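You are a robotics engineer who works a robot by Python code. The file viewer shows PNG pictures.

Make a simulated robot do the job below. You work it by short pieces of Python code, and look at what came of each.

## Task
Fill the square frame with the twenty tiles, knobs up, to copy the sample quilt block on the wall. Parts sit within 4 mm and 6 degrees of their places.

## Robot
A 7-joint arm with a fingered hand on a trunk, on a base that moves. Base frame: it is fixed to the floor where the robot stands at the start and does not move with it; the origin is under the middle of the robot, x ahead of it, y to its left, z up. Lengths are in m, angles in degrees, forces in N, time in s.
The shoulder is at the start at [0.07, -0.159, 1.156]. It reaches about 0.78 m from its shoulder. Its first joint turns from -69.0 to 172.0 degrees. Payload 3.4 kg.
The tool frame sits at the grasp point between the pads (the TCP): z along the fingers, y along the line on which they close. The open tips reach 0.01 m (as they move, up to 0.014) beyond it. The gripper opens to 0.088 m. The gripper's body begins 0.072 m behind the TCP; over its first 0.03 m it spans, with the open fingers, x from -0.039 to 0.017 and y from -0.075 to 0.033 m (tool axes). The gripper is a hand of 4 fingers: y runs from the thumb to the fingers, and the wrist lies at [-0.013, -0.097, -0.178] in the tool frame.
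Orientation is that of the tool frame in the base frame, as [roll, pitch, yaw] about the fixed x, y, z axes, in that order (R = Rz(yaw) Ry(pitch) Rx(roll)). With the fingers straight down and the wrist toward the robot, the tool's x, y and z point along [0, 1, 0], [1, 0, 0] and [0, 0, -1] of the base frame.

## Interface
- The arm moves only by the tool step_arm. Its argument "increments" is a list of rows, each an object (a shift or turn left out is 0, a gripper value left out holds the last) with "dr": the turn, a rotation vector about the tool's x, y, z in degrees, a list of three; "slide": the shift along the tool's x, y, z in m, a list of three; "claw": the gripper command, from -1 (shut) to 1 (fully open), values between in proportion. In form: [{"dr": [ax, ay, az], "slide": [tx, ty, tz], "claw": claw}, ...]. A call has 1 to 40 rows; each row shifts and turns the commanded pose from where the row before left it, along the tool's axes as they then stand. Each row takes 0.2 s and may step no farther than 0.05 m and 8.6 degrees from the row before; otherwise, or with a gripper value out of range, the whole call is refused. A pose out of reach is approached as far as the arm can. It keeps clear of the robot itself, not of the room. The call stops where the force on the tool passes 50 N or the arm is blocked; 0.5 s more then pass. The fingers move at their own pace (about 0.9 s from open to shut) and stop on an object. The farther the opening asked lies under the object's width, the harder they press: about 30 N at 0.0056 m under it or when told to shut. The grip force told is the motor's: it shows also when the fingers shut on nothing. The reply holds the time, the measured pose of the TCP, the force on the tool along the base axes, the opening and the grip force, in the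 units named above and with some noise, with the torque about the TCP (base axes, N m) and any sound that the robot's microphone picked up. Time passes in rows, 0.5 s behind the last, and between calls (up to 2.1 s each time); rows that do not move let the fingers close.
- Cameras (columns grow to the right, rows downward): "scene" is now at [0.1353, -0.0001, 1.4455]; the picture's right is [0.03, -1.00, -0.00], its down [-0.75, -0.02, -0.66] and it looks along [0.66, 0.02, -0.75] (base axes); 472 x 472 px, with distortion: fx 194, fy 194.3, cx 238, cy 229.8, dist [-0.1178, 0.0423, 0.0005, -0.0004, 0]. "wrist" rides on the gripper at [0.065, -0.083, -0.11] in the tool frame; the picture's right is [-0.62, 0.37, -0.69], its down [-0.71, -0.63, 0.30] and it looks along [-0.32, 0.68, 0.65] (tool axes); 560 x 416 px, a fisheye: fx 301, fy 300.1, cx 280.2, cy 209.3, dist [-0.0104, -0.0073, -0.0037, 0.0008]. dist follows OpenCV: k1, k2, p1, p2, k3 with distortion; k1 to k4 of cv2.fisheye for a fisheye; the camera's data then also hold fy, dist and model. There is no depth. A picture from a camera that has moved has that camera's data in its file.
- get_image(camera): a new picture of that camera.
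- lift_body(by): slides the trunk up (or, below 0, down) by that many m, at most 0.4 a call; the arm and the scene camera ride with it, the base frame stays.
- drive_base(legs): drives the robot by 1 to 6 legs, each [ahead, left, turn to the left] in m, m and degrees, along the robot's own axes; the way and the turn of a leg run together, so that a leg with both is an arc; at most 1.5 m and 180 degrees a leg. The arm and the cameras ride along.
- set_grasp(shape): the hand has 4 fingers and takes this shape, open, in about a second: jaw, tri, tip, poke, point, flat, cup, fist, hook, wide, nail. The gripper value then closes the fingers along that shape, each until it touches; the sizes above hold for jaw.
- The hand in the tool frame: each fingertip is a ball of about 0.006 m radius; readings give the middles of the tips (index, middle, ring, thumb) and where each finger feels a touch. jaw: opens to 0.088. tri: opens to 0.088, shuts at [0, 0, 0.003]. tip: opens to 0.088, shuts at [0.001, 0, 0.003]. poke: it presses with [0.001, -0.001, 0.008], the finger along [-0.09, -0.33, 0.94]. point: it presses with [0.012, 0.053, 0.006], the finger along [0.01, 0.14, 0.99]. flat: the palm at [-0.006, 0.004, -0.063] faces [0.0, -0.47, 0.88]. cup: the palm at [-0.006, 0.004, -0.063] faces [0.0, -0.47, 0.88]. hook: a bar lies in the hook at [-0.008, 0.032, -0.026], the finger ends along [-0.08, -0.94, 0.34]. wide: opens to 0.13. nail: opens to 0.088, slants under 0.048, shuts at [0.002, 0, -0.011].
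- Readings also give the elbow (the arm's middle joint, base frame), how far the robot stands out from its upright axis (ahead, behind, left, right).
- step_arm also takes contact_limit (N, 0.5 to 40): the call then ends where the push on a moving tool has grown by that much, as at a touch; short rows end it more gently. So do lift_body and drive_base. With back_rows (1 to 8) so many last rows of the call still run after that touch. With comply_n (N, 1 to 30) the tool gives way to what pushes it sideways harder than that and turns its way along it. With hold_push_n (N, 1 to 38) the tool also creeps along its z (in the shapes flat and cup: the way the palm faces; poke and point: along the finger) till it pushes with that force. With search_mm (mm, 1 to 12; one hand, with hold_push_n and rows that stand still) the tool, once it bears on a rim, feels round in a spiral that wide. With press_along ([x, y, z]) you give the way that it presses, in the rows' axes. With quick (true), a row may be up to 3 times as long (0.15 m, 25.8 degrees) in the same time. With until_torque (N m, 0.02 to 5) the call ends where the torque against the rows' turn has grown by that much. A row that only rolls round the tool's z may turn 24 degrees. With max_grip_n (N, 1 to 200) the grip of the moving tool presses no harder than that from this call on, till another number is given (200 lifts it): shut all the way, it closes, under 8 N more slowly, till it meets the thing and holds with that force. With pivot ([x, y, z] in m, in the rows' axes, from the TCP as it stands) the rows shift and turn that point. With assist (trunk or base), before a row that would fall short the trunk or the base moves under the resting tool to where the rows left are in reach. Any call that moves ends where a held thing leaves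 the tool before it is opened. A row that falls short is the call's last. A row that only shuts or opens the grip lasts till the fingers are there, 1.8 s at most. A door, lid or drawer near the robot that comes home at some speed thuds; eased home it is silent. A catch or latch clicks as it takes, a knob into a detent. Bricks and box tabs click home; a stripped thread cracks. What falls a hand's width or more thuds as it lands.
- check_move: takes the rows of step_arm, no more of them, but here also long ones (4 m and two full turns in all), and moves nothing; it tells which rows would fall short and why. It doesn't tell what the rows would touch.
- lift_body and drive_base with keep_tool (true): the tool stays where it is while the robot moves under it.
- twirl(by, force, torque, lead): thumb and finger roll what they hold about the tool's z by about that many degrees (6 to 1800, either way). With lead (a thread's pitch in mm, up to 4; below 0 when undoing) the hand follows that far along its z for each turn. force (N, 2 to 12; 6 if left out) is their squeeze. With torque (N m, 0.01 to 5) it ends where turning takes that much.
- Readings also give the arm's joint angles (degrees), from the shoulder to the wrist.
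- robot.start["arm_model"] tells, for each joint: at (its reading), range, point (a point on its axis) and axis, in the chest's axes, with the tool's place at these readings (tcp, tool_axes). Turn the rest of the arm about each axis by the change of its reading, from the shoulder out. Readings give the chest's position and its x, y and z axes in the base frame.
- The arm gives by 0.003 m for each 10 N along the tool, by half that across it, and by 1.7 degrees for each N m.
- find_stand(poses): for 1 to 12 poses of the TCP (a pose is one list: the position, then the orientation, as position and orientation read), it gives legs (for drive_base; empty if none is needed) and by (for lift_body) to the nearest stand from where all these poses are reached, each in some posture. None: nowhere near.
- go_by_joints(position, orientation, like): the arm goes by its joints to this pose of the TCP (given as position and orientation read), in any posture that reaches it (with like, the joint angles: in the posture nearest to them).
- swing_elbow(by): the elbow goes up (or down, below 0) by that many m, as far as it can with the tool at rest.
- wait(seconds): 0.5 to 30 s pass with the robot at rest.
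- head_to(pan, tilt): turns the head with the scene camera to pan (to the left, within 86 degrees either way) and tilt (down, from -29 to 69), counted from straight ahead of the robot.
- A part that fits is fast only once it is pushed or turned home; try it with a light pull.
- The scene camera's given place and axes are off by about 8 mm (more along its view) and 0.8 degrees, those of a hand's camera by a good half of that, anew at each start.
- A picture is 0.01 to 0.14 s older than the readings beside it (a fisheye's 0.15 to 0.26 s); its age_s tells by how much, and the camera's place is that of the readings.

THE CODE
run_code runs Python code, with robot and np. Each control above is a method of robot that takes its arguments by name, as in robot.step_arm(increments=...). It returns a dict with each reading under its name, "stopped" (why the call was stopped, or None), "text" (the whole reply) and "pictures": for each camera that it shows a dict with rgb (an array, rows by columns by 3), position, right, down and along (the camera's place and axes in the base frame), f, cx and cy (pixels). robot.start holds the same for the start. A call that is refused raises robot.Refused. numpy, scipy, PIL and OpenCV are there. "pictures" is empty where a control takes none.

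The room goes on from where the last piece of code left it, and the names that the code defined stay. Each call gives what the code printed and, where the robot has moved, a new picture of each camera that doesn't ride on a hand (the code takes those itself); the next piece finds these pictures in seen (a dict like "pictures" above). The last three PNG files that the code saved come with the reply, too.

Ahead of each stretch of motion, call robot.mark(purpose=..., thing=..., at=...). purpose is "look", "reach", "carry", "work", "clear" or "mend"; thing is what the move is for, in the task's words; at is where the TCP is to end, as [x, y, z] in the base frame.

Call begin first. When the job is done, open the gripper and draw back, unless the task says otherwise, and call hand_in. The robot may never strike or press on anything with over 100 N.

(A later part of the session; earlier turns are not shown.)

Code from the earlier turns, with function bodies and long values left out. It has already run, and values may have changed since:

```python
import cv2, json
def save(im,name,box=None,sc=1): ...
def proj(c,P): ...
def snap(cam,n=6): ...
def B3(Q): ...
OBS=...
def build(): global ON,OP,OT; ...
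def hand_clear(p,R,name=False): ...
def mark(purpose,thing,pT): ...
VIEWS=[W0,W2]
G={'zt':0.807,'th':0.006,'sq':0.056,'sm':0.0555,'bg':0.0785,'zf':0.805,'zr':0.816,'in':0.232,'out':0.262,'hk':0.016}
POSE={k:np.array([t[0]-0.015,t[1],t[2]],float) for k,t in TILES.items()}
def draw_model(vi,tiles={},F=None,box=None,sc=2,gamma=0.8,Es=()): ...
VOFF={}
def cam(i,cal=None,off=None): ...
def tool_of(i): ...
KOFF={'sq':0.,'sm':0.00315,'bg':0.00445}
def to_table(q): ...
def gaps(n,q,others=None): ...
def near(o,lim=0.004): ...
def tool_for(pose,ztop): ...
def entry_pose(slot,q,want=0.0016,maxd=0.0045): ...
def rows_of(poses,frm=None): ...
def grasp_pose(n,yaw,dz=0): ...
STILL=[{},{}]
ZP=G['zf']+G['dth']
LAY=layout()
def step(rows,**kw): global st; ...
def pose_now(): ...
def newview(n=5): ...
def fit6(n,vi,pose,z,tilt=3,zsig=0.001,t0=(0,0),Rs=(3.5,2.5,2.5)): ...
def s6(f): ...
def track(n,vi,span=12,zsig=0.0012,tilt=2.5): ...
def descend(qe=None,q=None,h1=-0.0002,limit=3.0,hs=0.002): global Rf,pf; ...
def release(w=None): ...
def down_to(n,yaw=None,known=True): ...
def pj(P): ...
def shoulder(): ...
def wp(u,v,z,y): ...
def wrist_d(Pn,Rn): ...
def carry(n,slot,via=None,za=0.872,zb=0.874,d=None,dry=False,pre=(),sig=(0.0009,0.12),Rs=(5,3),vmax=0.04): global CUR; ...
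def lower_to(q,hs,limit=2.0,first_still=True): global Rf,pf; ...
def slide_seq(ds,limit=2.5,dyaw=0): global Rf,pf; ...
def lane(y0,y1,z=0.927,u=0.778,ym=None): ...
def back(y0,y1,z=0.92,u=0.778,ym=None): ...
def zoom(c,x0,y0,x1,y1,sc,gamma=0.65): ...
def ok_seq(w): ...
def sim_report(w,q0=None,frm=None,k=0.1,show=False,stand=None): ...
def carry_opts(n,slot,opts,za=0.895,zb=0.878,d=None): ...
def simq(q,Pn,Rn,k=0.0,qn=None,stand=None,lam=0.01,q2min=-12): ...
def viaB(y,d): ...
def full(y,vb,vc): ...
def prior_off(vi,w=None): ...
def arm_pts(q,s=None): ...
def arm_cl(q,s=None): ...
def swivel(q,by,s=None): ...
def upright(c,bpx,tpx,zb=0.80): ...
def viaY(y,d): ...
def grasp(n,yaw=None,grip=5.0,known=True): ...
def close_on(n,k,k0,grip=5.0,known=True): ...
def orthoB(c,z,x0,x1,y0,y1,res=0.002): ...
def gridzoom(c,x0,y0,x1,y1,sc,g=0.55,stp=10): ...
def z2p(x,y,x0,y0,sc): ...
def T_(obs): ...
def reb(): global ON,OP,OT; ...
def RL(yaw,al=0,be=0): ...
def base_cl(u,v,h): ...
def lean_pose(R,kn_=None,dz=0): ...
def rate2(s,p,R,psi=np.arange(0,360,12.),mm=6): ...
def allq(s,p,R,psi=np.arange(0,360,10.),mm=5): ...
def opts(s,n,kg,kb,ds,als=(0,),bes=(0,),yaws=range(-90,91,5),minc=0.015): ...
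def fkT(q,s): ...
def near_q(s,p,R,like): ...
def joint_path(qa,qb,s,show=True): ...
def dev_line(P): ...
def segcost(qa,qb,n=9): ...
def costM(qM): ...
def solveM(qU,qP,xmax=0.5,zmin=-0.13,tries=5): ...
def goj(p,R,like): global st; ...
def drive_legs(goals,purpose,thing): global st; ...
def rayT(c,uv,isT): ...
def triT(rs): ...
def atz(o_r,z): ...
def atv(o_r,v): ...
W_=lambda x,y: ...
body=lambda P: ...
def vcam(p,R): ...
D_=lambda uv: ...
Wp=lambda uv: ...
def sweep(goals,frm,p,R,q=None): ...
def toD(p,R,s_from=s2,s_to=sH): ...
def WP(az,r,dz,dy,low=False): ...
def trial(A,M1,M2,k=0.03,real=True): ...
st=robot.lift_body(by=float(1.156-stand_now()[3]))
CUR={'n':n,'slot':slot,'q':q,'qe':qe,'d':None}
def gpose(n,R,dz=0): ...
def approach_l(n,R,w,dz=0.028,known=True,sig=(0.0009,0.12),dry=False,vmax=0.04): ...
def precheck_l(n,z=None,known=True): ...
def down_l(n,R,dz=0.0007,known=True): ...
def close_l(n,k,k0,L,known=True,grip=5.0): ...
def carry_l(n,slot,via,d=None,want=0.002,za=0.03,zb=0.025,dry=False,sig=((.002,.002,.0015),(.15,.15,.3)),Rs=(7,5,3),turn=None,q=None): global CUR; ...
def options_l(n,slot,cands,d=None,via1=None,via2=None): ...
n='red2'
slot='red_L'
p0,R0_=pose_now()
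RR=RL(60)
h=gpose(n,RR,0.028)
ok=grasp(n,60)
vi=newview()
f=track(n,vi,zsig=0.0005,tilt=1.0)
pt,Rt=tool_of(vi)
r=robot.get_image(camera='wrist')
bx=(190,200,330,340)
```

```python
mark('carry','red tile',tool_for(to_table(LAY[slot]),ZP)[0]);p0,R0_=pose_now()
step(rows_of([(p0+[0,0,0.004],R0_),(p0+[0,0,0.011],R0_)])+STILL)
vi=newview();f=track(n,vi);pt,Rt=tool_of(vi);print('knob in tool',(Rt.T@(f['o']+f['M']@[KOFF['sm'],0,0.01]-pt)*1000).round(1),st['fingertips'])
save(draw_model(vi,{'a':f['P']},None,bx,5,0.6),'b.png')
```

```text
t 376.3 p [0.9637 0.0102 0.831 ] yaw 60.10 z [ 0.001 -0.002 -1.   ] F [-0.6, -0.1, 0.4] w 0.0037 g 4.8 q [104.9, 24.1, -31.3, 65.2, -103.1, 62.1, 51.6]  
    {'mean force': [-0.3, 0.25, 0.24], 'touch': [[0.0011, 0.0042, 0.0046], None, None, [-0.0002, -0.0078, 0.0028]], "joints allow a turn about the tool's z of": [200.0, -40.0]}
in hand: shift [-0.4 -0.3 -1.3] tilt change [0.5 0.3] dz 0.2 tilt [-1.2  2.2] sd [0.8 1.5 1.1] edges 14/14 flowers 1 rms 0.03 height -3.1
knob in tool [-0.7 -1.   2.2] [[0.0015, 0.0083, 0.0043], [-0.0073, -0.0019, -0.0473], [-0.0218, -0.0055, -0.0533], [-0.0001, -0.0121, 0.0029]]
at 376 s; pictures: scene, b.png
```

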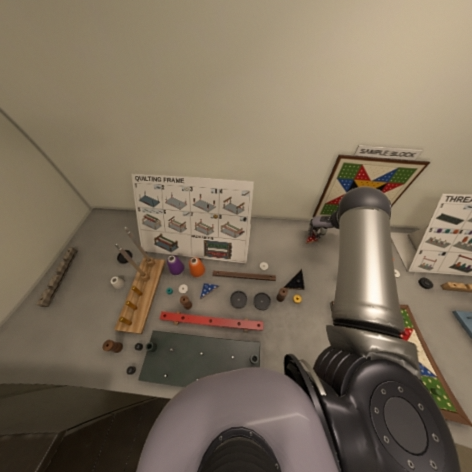

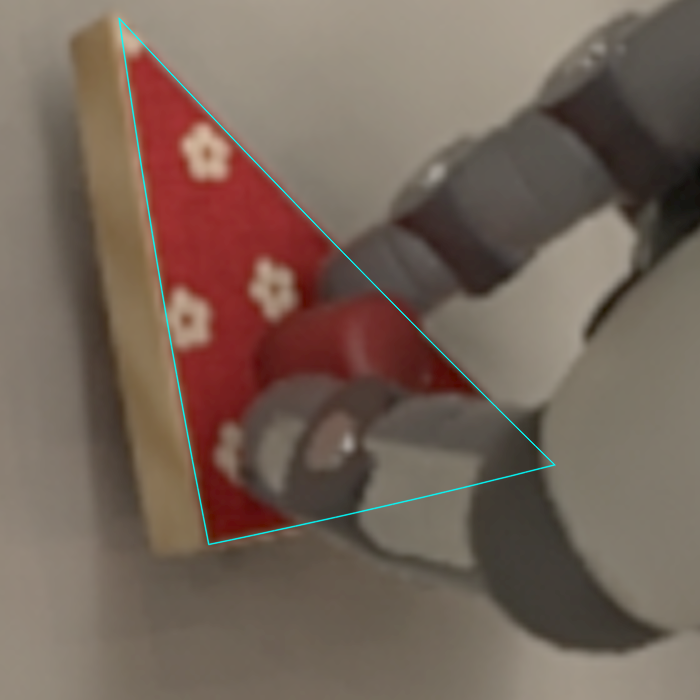

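```python
f=carry_l(n,slot,[(0.89,0.014,0.878,0.1),(0.77,0.008,0.882,0.35),(0.66,-0.05,0.874,0.7)],za=0.02,zb=0.02)
```

```text
target [  -0.0387    0.0764 -135.    ] {'wL': 1.2, 'cream_L': 1.66, 'blue_L': 2.74, 'green_BL': 1.01} entry [ 0.9 -1.3  0. ] {'wL': 2.51, 'cream_L': 1.93, 'blue_L': 3.02, 'green_BL': 1.93} turn -17 
 ([45, 42, 52, 82, 62, 56, 57, 57, 41, 33, 19, 18, 16, 15, 18, 13], np.float64(8.7)) (array([127.8086,  53.8465, -78.0497, 127.618 , -99.4786,  78.6242, -22.2722]), 'rows 15 minq2 22 armclear 0.071 elbowz 1.20 hand 0.034 wrist 0.292')
t 380.5 p [ 0.5344 -0.0717  0.8519] yaw 43.35 z [ 0.043  0.005 -0.999] F [-0.3, -0.2, 0.6] w 0.0047 g 5.5 q [139.0, 54.1, -84.8, 128.6, -103.1, 72.8, -21.5]  
    {'mean force': [-0.01, -0.06, -0.29], 'touch': [[0.0018, 0.0042, 0.0036], None, None, [0.0016, -0.0086, 0.0026]], "joints allow a turn about the tool's z of": [50.0, -160.0]}
('elbow', array([ 0.63 , -0.088,  1.263]), 'fore 0.275 rodsR', 'upper 0.283')
view 141 vs prior [-1.1 -0.6  0.6] [-0.09 -0.09 -0.08] nF [0, 0, 19] nT 103 mad 0.05
in hand: shift [ 0.1  0.  -4.7] tilt change [-1.3  1.9] dz -0.1 tilt [-1.5  1.8] sd [0.9 1.4 0.6] edges 14/14 flowers 1 rms 0.12 height 17.1
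refit {'cream_L': ([0.0, -0.0, -0.1], 12, 12), 'black_R': ([0.0, 0.1, -0.1], 13, 13), 'yellow_T': ([-0.1, -0.0, -0.0], 20, 21), 'cream_B': ([0.0, 0.1, -0.0], 21, 21), 'green_BL': ([-0.0, -0.0, 0.1], 33, 33)}
target [  -0.0387    0.0764 -135.    ] {'wL': 1.2, 'cream_L': 1.63, 'blue_L': 2.74, 'green_BL': 1.09} entry [ 0.5 -0.4  0. ] {'wL': 1.61, 'cream_L': 1.58, 'blue_L': 2.69, 'green_BL': 1.57}
at 380 s; pictures: scene, a.png
```

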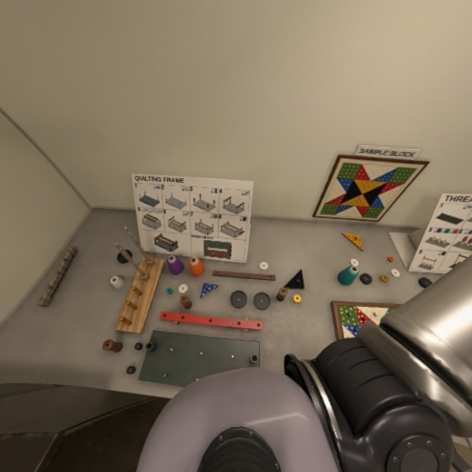

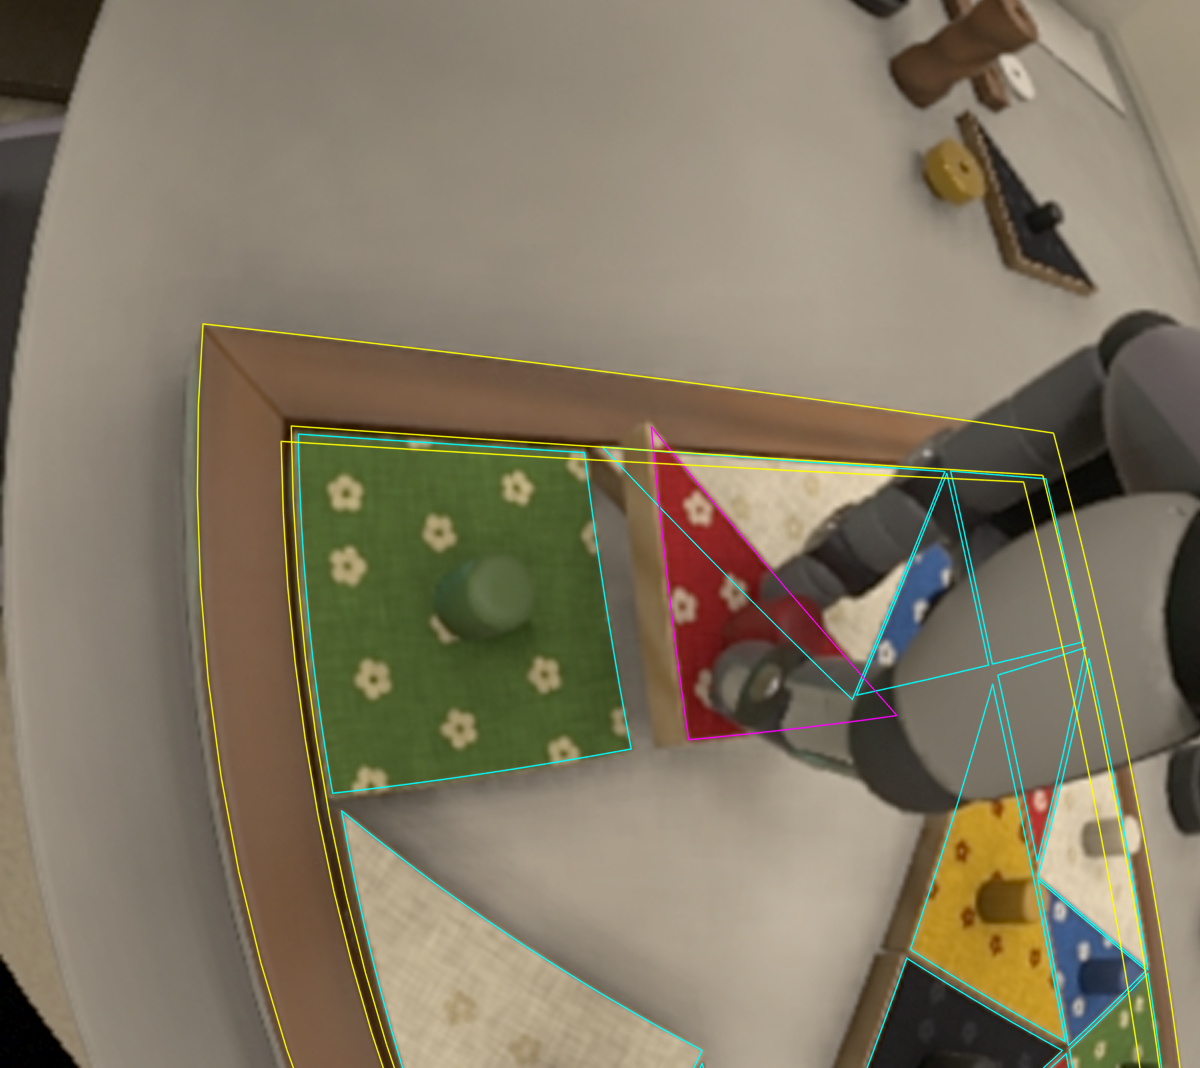

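```python
CUR['qe']=entry_pose(slot,CUR['q'],want=0.003,maxd=0.006);print((CUR['qe']-CUR['q'])*1000,near(gaps(slot,CUR['qe'])))
f=descend(h1=0.0)
```

```text
[ 1.7385 -3.4552  0.    ] {'cream_L': 2.84, 'blue_L': 3.96, 'green_BL': 2.83}
t 383.1 p [ 0.5368 -0.0698  0.8351] yaw 47.90 z [ 0.068  0.042 -0.997] F [0.1, -0.5, -0.1] w 0.0047 g 5.3 q [139.4, 58.2, -81.8, 124.1, -106.1, 71.0, -22.5] STOP stopped in row 11: the force on the tool changed by as much as was asked; the commanded pose now lies on the row's line, as far along as the tool got
    {'mean force': [0.39, -1.1, 2.43], 'touch': [[0.0003, 0.0037, 0.0041], None, None, [0.0012, -0.0083, 0.0027]], "joints allow a turn about the tool's z of": [70.0, -160.0], 'stopped in row 11': "the force on the tool changed by as much as was asked; the commanded pose now lies on the row's line, as far along as the tool got"}
view 142 vs prior [ 0.5  0.2 -1. ] [-0.04 -0.08  0.04] nF [0, 0, 18] nT 90 mad 0.06
in hand: shift [ 0.1 -0.4  0. ] tilt change [-0.2 -0.7] dz 0.0 tilt [ 0.  -0.5] sd [0.9 1.5 0.7] edges 13/13 flowers 1 rms 0.03 height -0.5
tool err [ 2.3  1.4 -0.5] corner heights [-0.7 -0.2 -0.7] ERR [ 2.44  0.96 -0.1 ] {'wL': 0.21, 'cream_L': -0.72, 'blue_L': 0.41, 'green_BL': 3.53}
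at 383 s; pictures: scene, b.png
```

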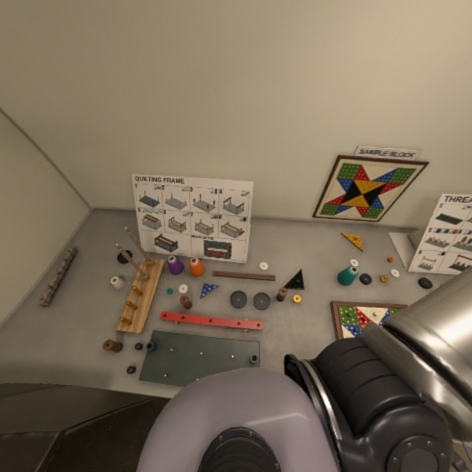

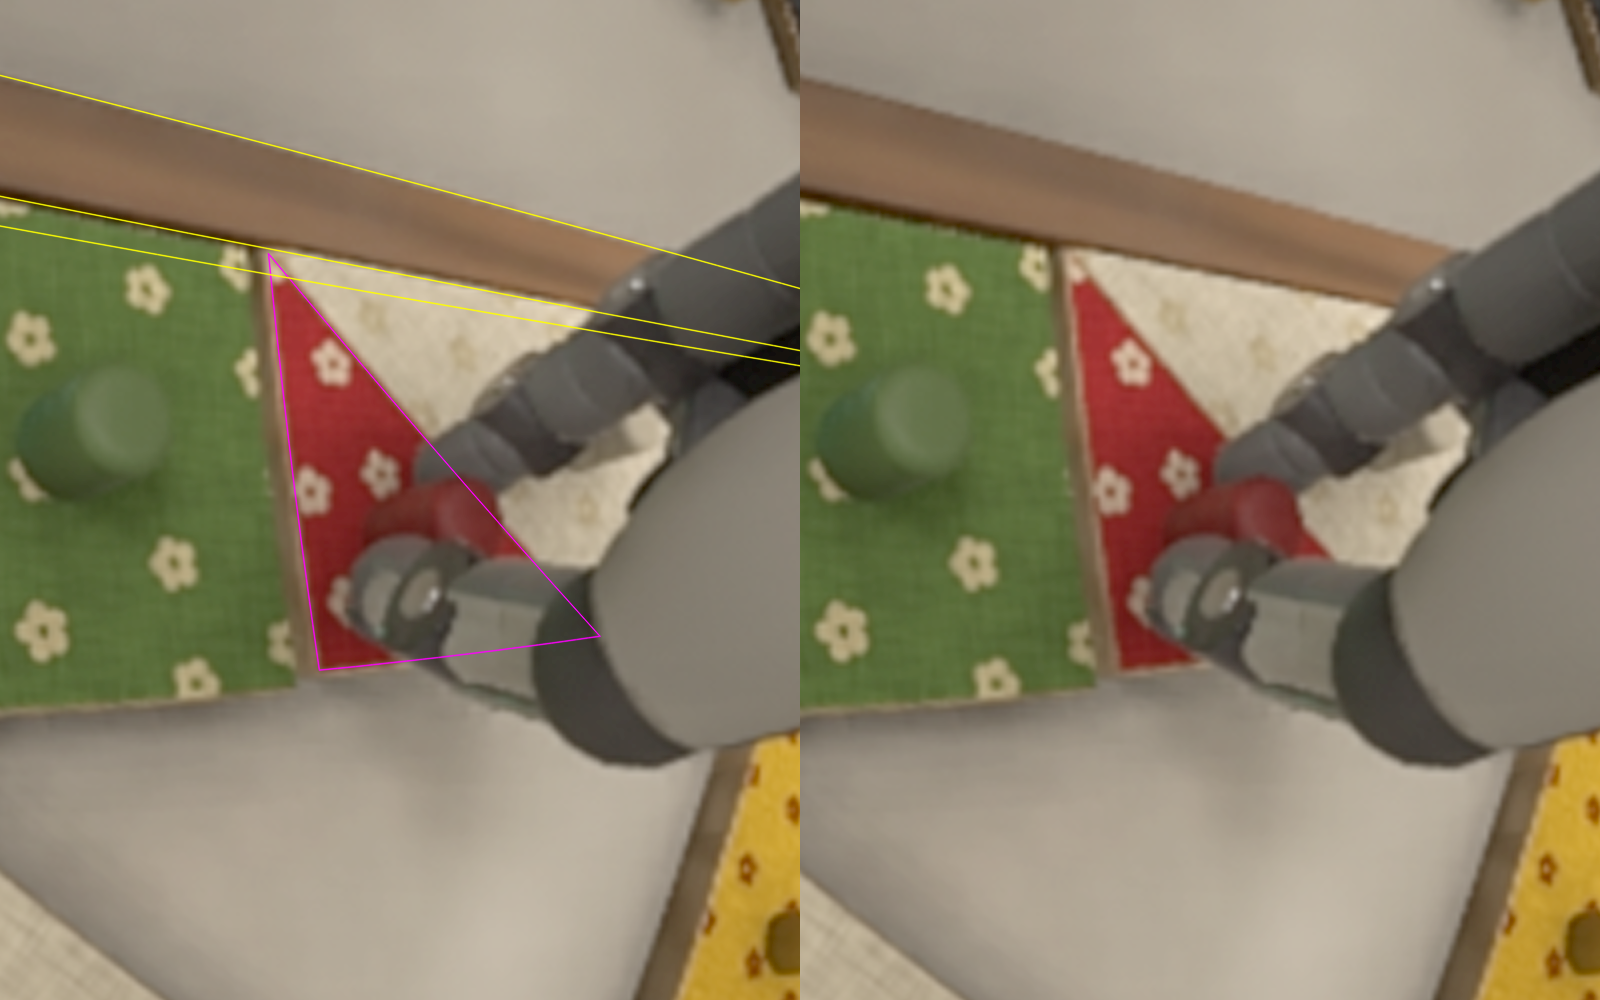

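```python
f=slide_seq([(-0.6,-0.2,0.9),(-1.8,-0.4,0.9),(-1.9,-0.4,0.3)])
```

```text
t 384.4 p [ 0.5357 -0.0703  0.8337] yaw 47.90 z [ 0.068  0.042 -0.997] F [1.1, 0.3, -0.2] w 0.0047 g 5.6 q [139.3, 58.5, -81.9, 124.0, -106.1, 71.1, -22.7]  
    {'mean force': [-0.4, -0.01, 0.44], 'touch': [[0.0028, 0.0044, 0.0042], None, None, [0.0006, -0.0078, 0.003]], "joints allow a turn about the tool's z of": [70.0, -160.0]}
view 143 vs prior [ 0.3  0.5 -0.3] [-0.02 -0.09 -0.  ] nF [0, 0, 17] nT 90 mad 0.08
in hand: shift [-0.1  0.2  2. ] tilt change [ 1.2 -0.8] dz 0.0 tilt [ 1.2 -1.3] sd [0.9 1.6 0.7] edges 14/14 flowers 1 rms 0.09 height -0.4
tool err [ 0.2  0.4 -0.3] corner heights [-1.2  0.1 -0. ] ERR [0.73 1.38 1.91] {'wL': 0.45, 'cream_L': -1.15, 'blue_L': 2.41, 'green_BL': 0.62}
at 384 s; pictures: scene, b.png
```

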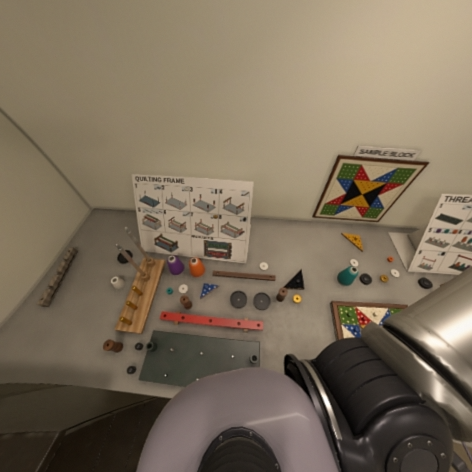

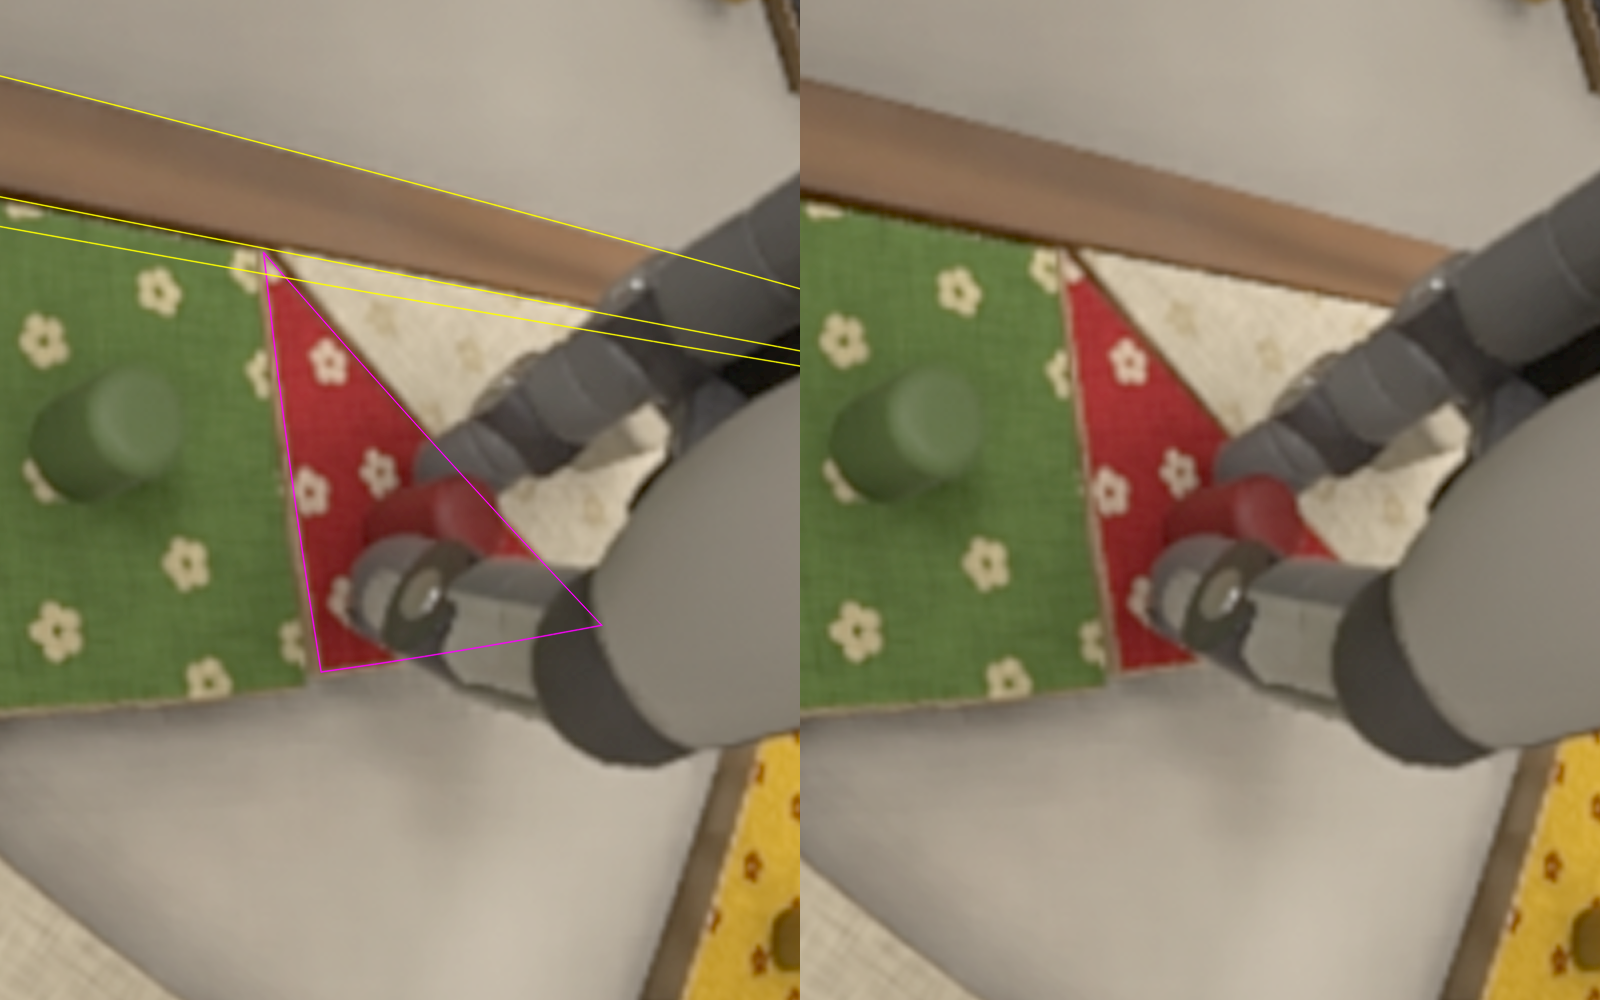

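```python
f=release(w=0.02)
```

```text
t 386.0 p [ 0.5358 -0.0703  0.8338] yaw 47.90 z [ 0.068  0.042 -0.997] F [0.3, 0.3, 0.3] w 0.0238 g 0.1 q [139.3, 58.4, -81.9, 124.0, -106.1, 71.1, -22.7]  
    {'mean force': [0.0, -0.02, 0.58], 'touch': [None, None, None, [0.0031, -0.0218, 0.0093]], "joints allow a turn about the tool's z of": [70.0, -160.0]}
view 144 vs prior [ 0.1  0.2 -0. ] [-0.03 -0.1   0.01] nF [0, 0, 16] nT 84 mad 0.07
released ERR [0.36 0.73 0.88] 16 / 17 flat? dz -0.3 tilt [0.4 0. ] sd [1.5 1.7 0.7] edges 16/16 flowers 1 rms 0.09 {'wL': 0.75, 'cream_L': 0.27, 'blue_L': 1.94, 'green_BL': 0.89} refit {'cream_L': ([0.0, 0.3, 0.1], 7, 7), 'black_R': ([0.0, 0.1, -0.1], 7, 7), 'yellow_T': ([-0.0, -0.0, -0.1], 14, 14), 'cream_B': ([-0.0, -0.0, 0.0], 18, 18), 'green_BL': ([0.0, 0.0, -0.0], 26, 26)}
at 386 s; pictures: scene, a.png
```

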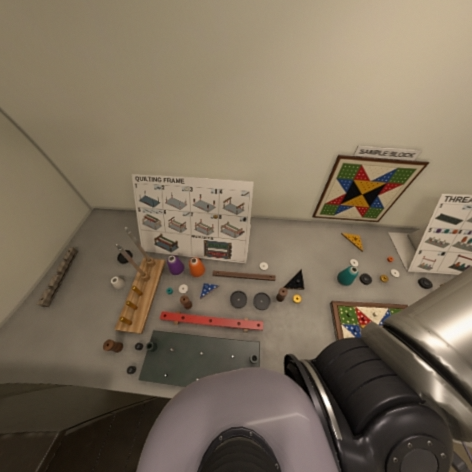

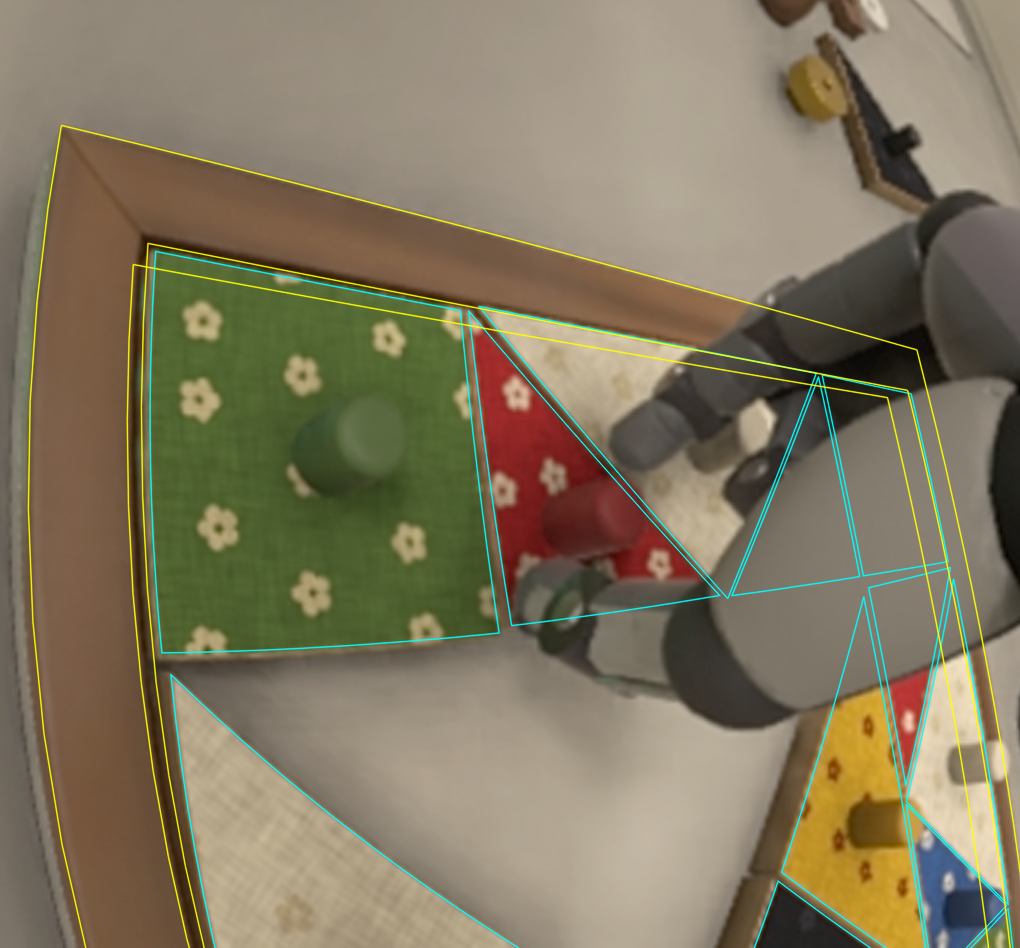

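```python
SE=snap('scene',10);n='blue4';slot='blue_B'
im=zoom(SE,150,235,330,335,6,0.75).copy()
for k_ in ('orange','purple','spools','low'):
    P=OBS[k_];P=P[(P[:,1]>0.05)&(P[:,1]<0.6)&(P[:,0]>0.55)][::3]
    for x,y in proj(SE,B3(P) if P.ndim==1 else np.array([B3(a) for a in P])): cv2.circle(im,(int((x-150+.5)*6),int((y-235+.5)*6)),1,(0,255,255),-1)
save(np.vstack([zoom(SE,150,235,330,335,6,0.75),im]),'a.png')
v1=[(0.66,-0.05,0.90,0.4),(0.76,0.08,0.92,0.75),(0.77,0.25,0.915,1.0)];v2=[(0.77,0.25,0.915,0.0),(0.76,0.08,0.92,0.3),(0.66,-0.05,0.90,0.7)]
options_l('blue4','blue_B',[(100,0,0),(110,0,0),(105,-10,2),(90,-15,2),(120,10,2),(130,15,2)],via1=v1,via2=v2)
```

```text
blue4 blue_B turn 2
100 0 0 [121.  -9.  15. 111. -83.  27.  15.] [ 134.   53.  -73.  115. -139.   57.  -36.] hand 0.018 orange path 0.018 arm 0.118 wrist 0.371 0.300 rows 21 22 None
110 0 0 [ 120.  -10.   14.  107. -100.   30.   23.] [ 132.   51.  -70.  115. -143.   54.  -39.] hand 0.020 spools path 0.020 arm 0.105 wrist 0.385 0.301 rows 21 22 None
105 -10 2 [121.  -9.  15. 116. -64.  31. -14.] [ 136.   57.  -77.  112. -138.   62.  -48.] hand 0.017 spools path 0.017 arm 0.134 wrist 0.351 0.298 rows 21 22 None
90 -15 2 [122. -10.  18. 123. -27.  37. -38.] [ 170.   58.  -80.  110.   12.  -50. -172.] hand 0.023 orange path 0.023 arm 0.129 wrist 0.324 0.262 rows 21 22 None
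120 10 2 [ 115.  -11.   12.   94. -129.   44.   48.] [ 125.   45.  -61.  116. -153.   49.  -28.] hand 0.020 spools path 0.020 arm 0.063 wrist 0.432 0.306 rows 22 22 None
130 15 2 [ 111.  -11.   14.   84. -145.   53.   59.] [ 119.   38.  -55.  119. -155.   43.  -27.] hand 0.012 orange path 0.012 arm 0.042 wrist 0.464 0.306 rows 22 22 None
at 386 s; pictures: scene, a.png
```

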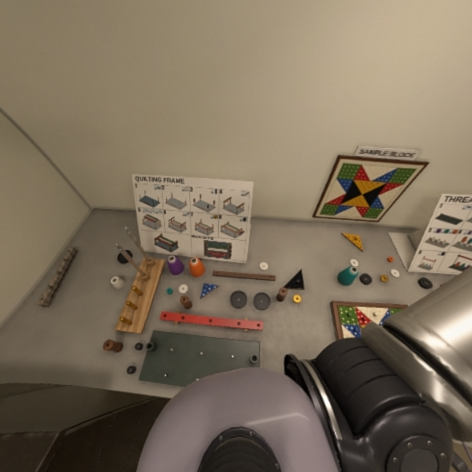

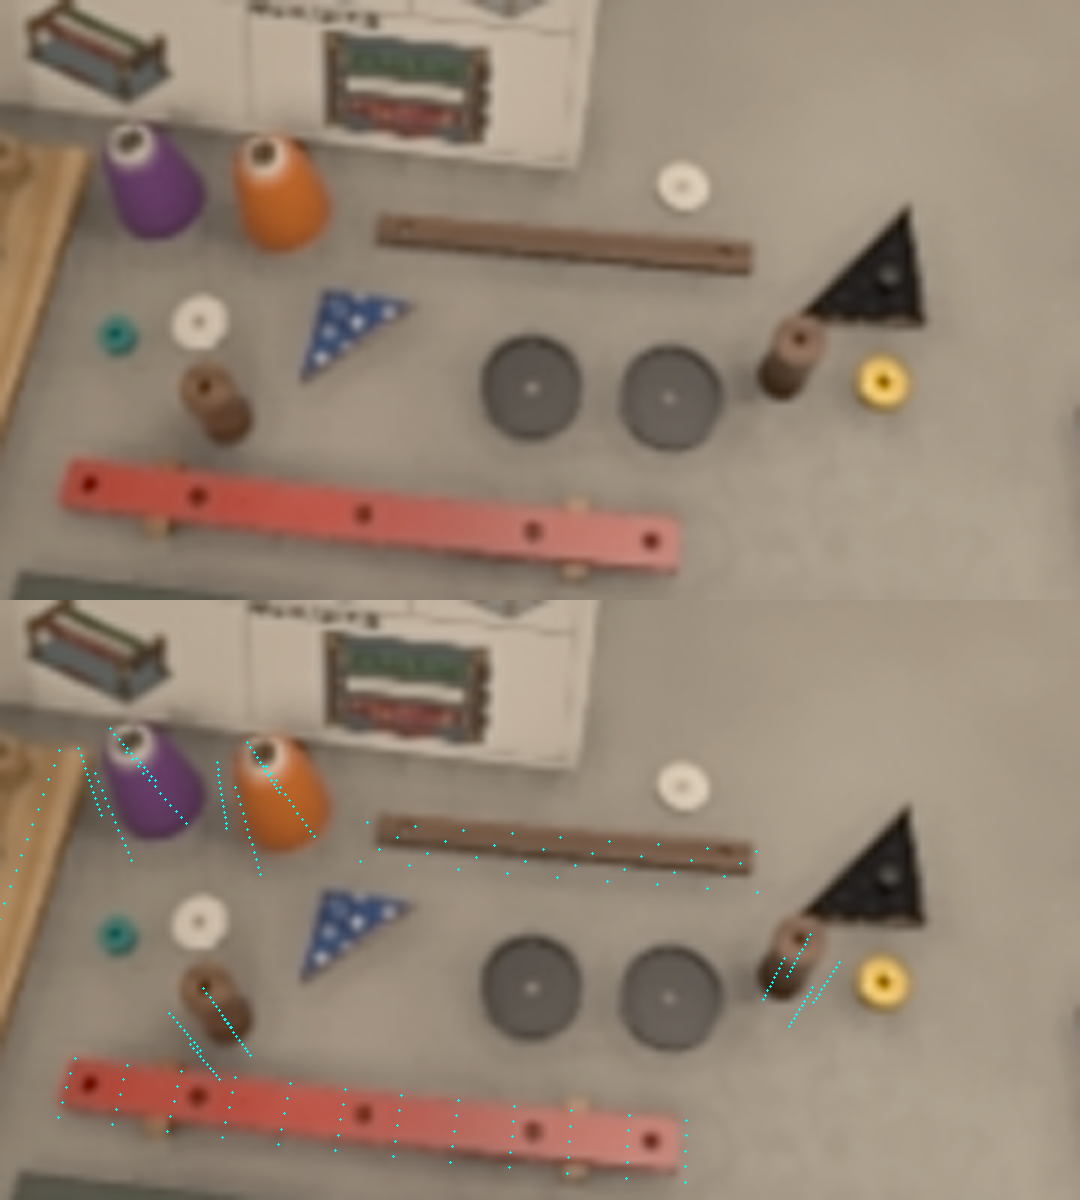

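```python
p0,R0_=pose_now();RB=RL(105);h=gpose(n,RB,0.04)
w=[(p0+[0,0,0.04],R0_),(np.array([0.66,-0.045,0.905]),RL(72)),(np.array([0.76,0.08,0.92]),RL(94)),(np.array([0.765,0.25,0.905]),RB),(h[0]+[0.008,-0.03,0.012],RB)]
f=approach_l(n,RB,w,dz=0.04,known=False)
```

```text
([15, 10, 19, 36, 46, 53, 61, 74, 85, 84, 65, 51, 49, 57, 74, 79, 72, 65, 61, 59, 55], np.float64(9.7)) (array([129.1324, -10.0568,  14.6391, 113.2286, -96.3766,  30.452 ,  26.8824]), 'rows 20 minq2 -10 armclear 0.129 elbowz 1.25 hand 0.029 wrist 0.300')
t 390.6 p [0.7243 0.4026 0.8589] yaw 105.00 z [-0.003 -0.003 -1.   ] F [-1.0, -0.1, -0.2] w 0.0244 g 0.0 q [128.7, -9.3, 15.2, 113.2, -97.0, 29.4, 27.0]  
    {'mean force': [-0.11, 0.22, 0.15], "joints allow a turn about the tool's z of": [10.0, -40.0]}
('elbow', array([0.686, 0.235, 1.311]), 'fore 0.132 boardL', 'upper 0.285')
seen blue4 [ 0.7251  0.4021 41.4409] moved [ 3.9  2.5 -1.3] score 0.83 21 / 21 3 size ratio 1.010
flowers (3, 3)
at 391 s; pictures: scene, a.png
```

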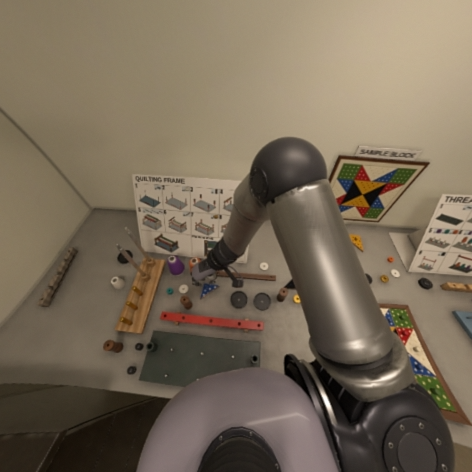

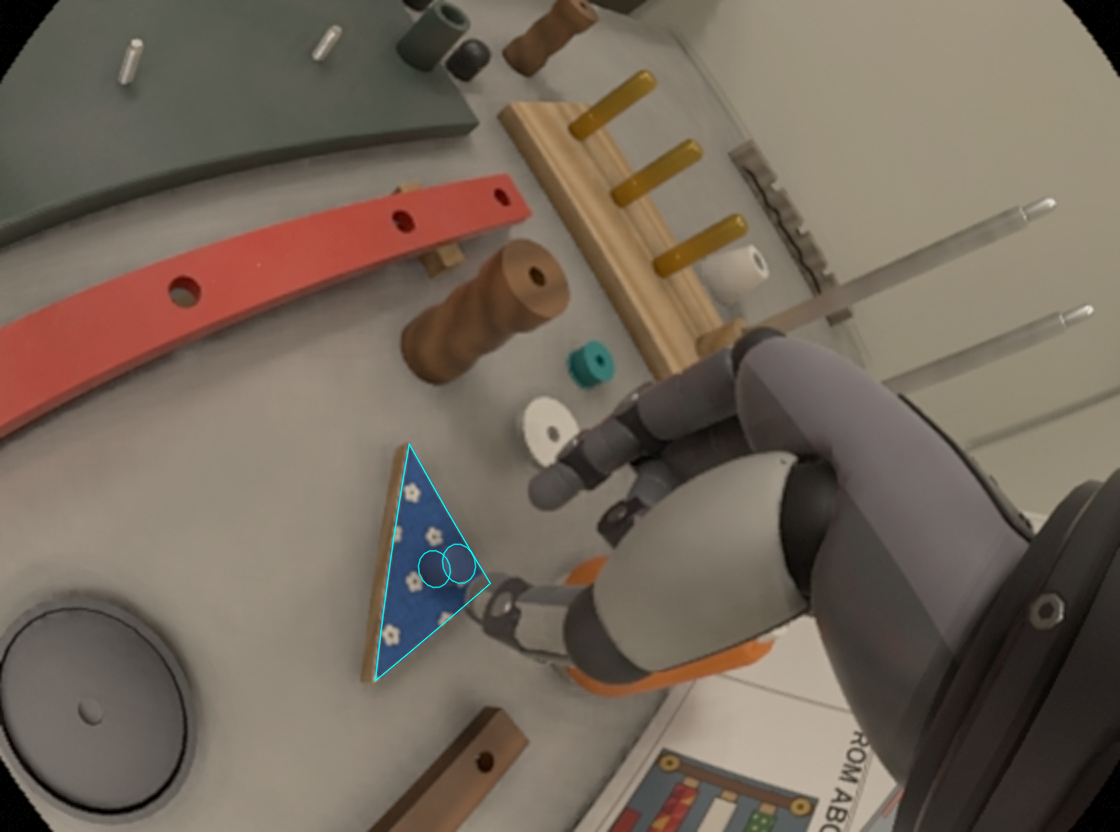

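```python
vi=len(VIEWS)-1;cw_=cam(vi)
print('spool top',atz(W_(536,281),0.867),'base',atz(W_(434,349),0.801))
print('cone rim',[atz(W_(*a),0.803) for a in [(566,583),(571,674),(590,692),(590,560)]])
sp=OBS['spools'];m=np.hypot(sp[:,0]-0.655,sp[:,1]-0.47)<0.04;print(sp[m].mean(0),sp[m][:,2].max())
def ring(u,v,r,z): t=np.radians(np.arange(0,360,10));return np.c_[u+r*np.cos(t),v+r*np.sin(t),np.full(36,z)]
im=zoom(VIEWS[vi],0,0,560,416,2,0.7).copy()
for P in [ring(0.788,0.46,0.027,0.801),ring(0.788,0.46,0.014,0.886)]:
    for x,y in proj(cw_,P): cv2.circle(im,(int(2*x+.5),int(2*y+.5)),2,(0,255,255),-1)
save(im[400:832,400:900],'a.png',sc=2);print(s6(fit6(n,vi,POSE[n],G['zt'],tilt=0.01,zsig=0.003)))
```

```text
spool top [0.6683 0.4475 0.867 ] base [0.666  0.4595 0.801 ]
cone rim [array([0.7686, 0.4518, 0.803 ]), array([0.796 , 0.4286, 0.803 ]), array([0.8084, 0.4308, 0.803 ]), array([0.7702, 0.4693, 0.803 ])]
[0.657  0.457  0.8335] 0.8660000000000001
dz 1.0 tilt [ 0. -0.] sd [0.4 0.  0. ] edges 21/21 flowers 3 rms 0.14
at 391 s; pictures: a.png
```

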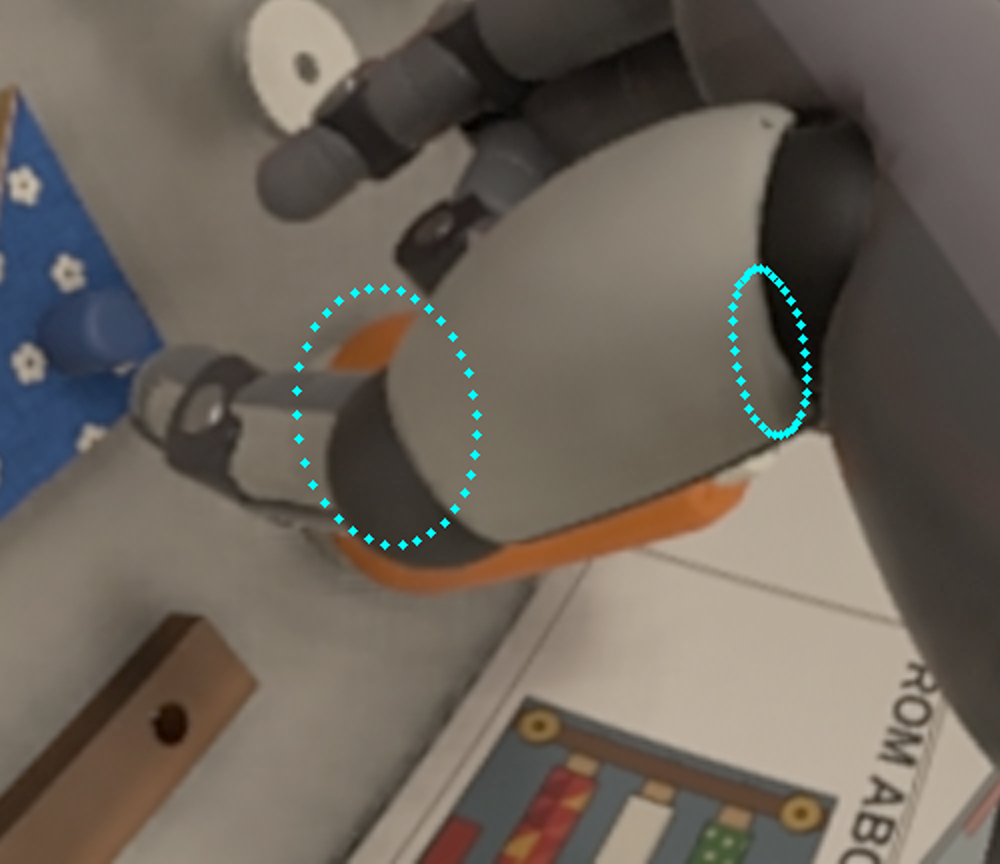

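```python
OBS['orange']=OBS['orange']+[0.009,-0.005,0];sp[m]+=[0.009,0.001,0];build()
cl=[(float(hand_clear(*grasp_pose(n,y))),y) for y in (95,99,102,105,108)];print(cl);yb=max(cl)[1];yb=yb if max(cl)[0]>cl[3][0]+0.002 else 105
POSE[n]=fit6(n,vi,POSE[n],G['zt']+0.0005,tilt=0.01,zsig=0.00002)['x'][:3]
k,k0,f=down_to(n,yb,known=False)
```

```text
[(0.018146979693879434, 95), (0.02172453539283731, 99), (0.019844861322666465, 102), (0.017760881963394242, 105), (0.015850417141811905, 108)]
t 392.2 p [0.7278 0.405  0.8216] yaw 99.30 z [ 0.002  0.    -1.   ] F [0.2, 0.0, 0.5] w 0.0244 g 0.0 q [120.3, -6.0, 16.7, 110.7, -84.0, 23.6, 14.2]  
    {'mean force': [0.07, -0.07, -0.06], "joints allow a turn about the tool's z of": [0.0, -50.0]}
pre-pinch knob in tool [ 0.1 -1.5  2.3] by the earlier fit [-0.3 -0.9  2.5] dz 0.1 tilt [0. 0.] sd [0.3 0.  0. ] edges 20/21 flowers 2 rms 0.05
at 392 s; pictures: scene, b.png
```

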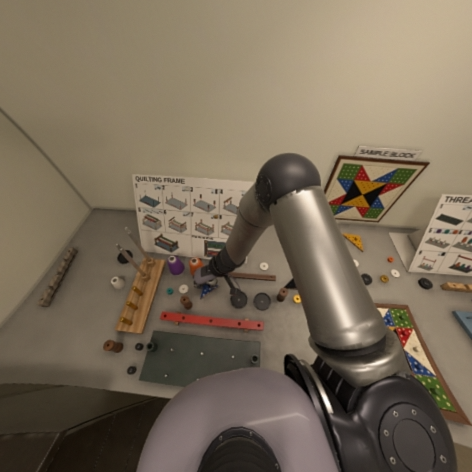

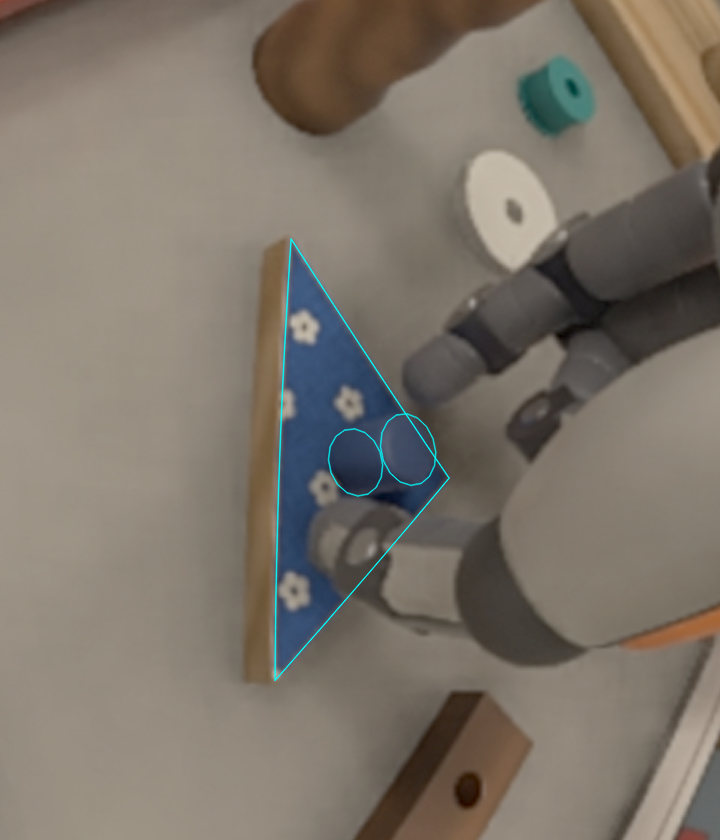

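```python
ok=close_on(n,k,k0,known=False);print(ok)
```

```text
t 393.9 p [0.7277 0.4051 0.8219] yaw 99.30 z [ 0.002  0.    -1.   ] F [0.2, -0.1, -0.1] w 0.004 g 4.7 q [120.4, -6.0, 16.7, 110.8, -84.1, 23.6, 14.2]  
    {'mean force': [-0.04, 0.13, 0.21], 'touch': [[0.001, 0.004, 0.004], None, None, [0.0012, -0.0082, 0.0031]], "joints allow a turn about the tool's z of": [0.0, -50.0]}
tile moved [-0.8 -0.7 -1.3] knob in tool [ 0.8 -1.5  2.4] dz -0.2 tilt [-0.3 -0.5] sd [0.4 0.6 0.6] edges 20/20 flowers 3 rms 0.12 tips [[0.9, 8.1, 4.3], [-0.1, -11.8, 2.3]]
True
at 394 s; pictures: scene, b.png
```

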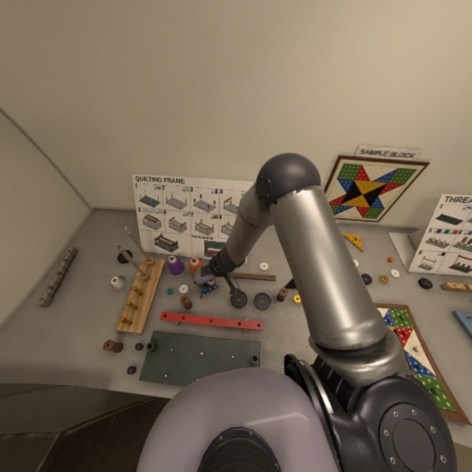

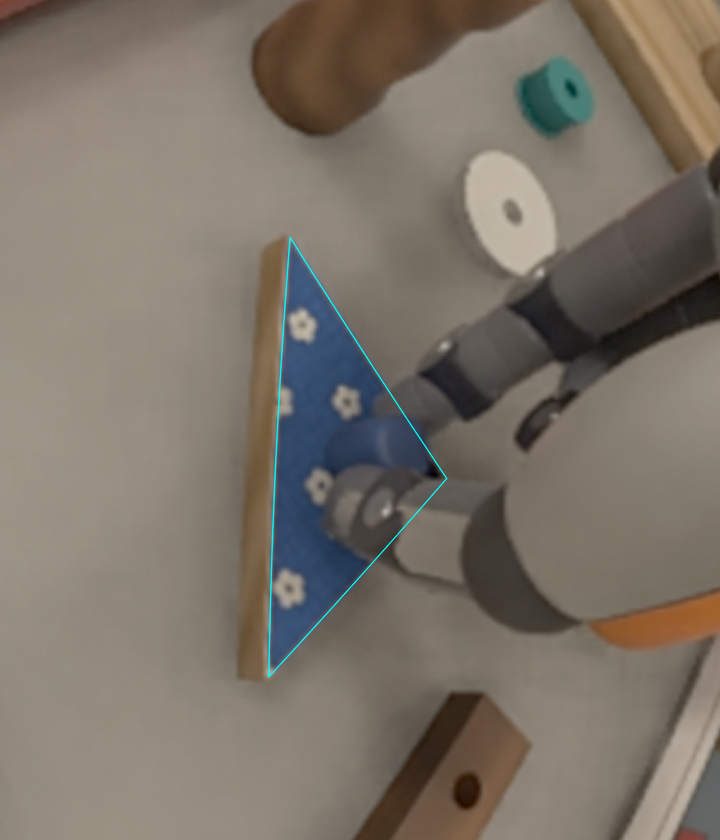

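```python
mark('carry','blue tile',tool_for(to_table(LAY[slot]),ZP)[0]);p0,R0_=pose_now()
step(rows_of([(p0+[0,0,0.003],R0_),(p0+[0,0,0.006],R0_)])+STILL)
vi=newview();f=track(n,vi);pt,Rt=tool_of(vi);print('knob in tool',(Rt.T@(f['o']+f['M']@[KOFF['sm'],0,0.01]-pt)*1000).round(1),st['fingertips'])
save(np.hstack([zoom(VIEWS[vi-1],*bx,5,0.6),draw_model(vi,{'a':f['P']},None,bx,5,0.6)]),'b.png')
```

```text
t 394.8 p [0.7271 0.405  0.8268] yaw 99.30 z [ 0.002  0.    -1.   ] F [-0.3, 1.2, -0.4] w 0.0052 g 5.1 q [121.5, -6.0, 16.9, 111.5, -84.7, 23.6, 15.2]  
    {'mean force': [0.18, -0.22, 0.19], 'touch': [[0.001, 0.004, 0.0037], None, None, [0.0006, -0.0082, 0.0033]], "joints allow a turn about the tool's z of": [0.0, -50.0]}
in hand: shift [-0.1 -0.4 -0.3] tilt change [-0.3 -0.7] dz 0.0 tilt [-0.5 -1.3] sd [0.4 0.7 0.6] edges 20/20 flowers 3 rms 0.09 height -7.7
knob in tool [ 1.  -1.9  2.4] [[0.0014, 0.007, 0.0045], [-0.0069, -0.0017, -0.0484], [-0.0216, -0.0043, -0.054], [-0.0001, -0.0128, 0.0026]]
at 395 s; pictures: scene, b.png
```

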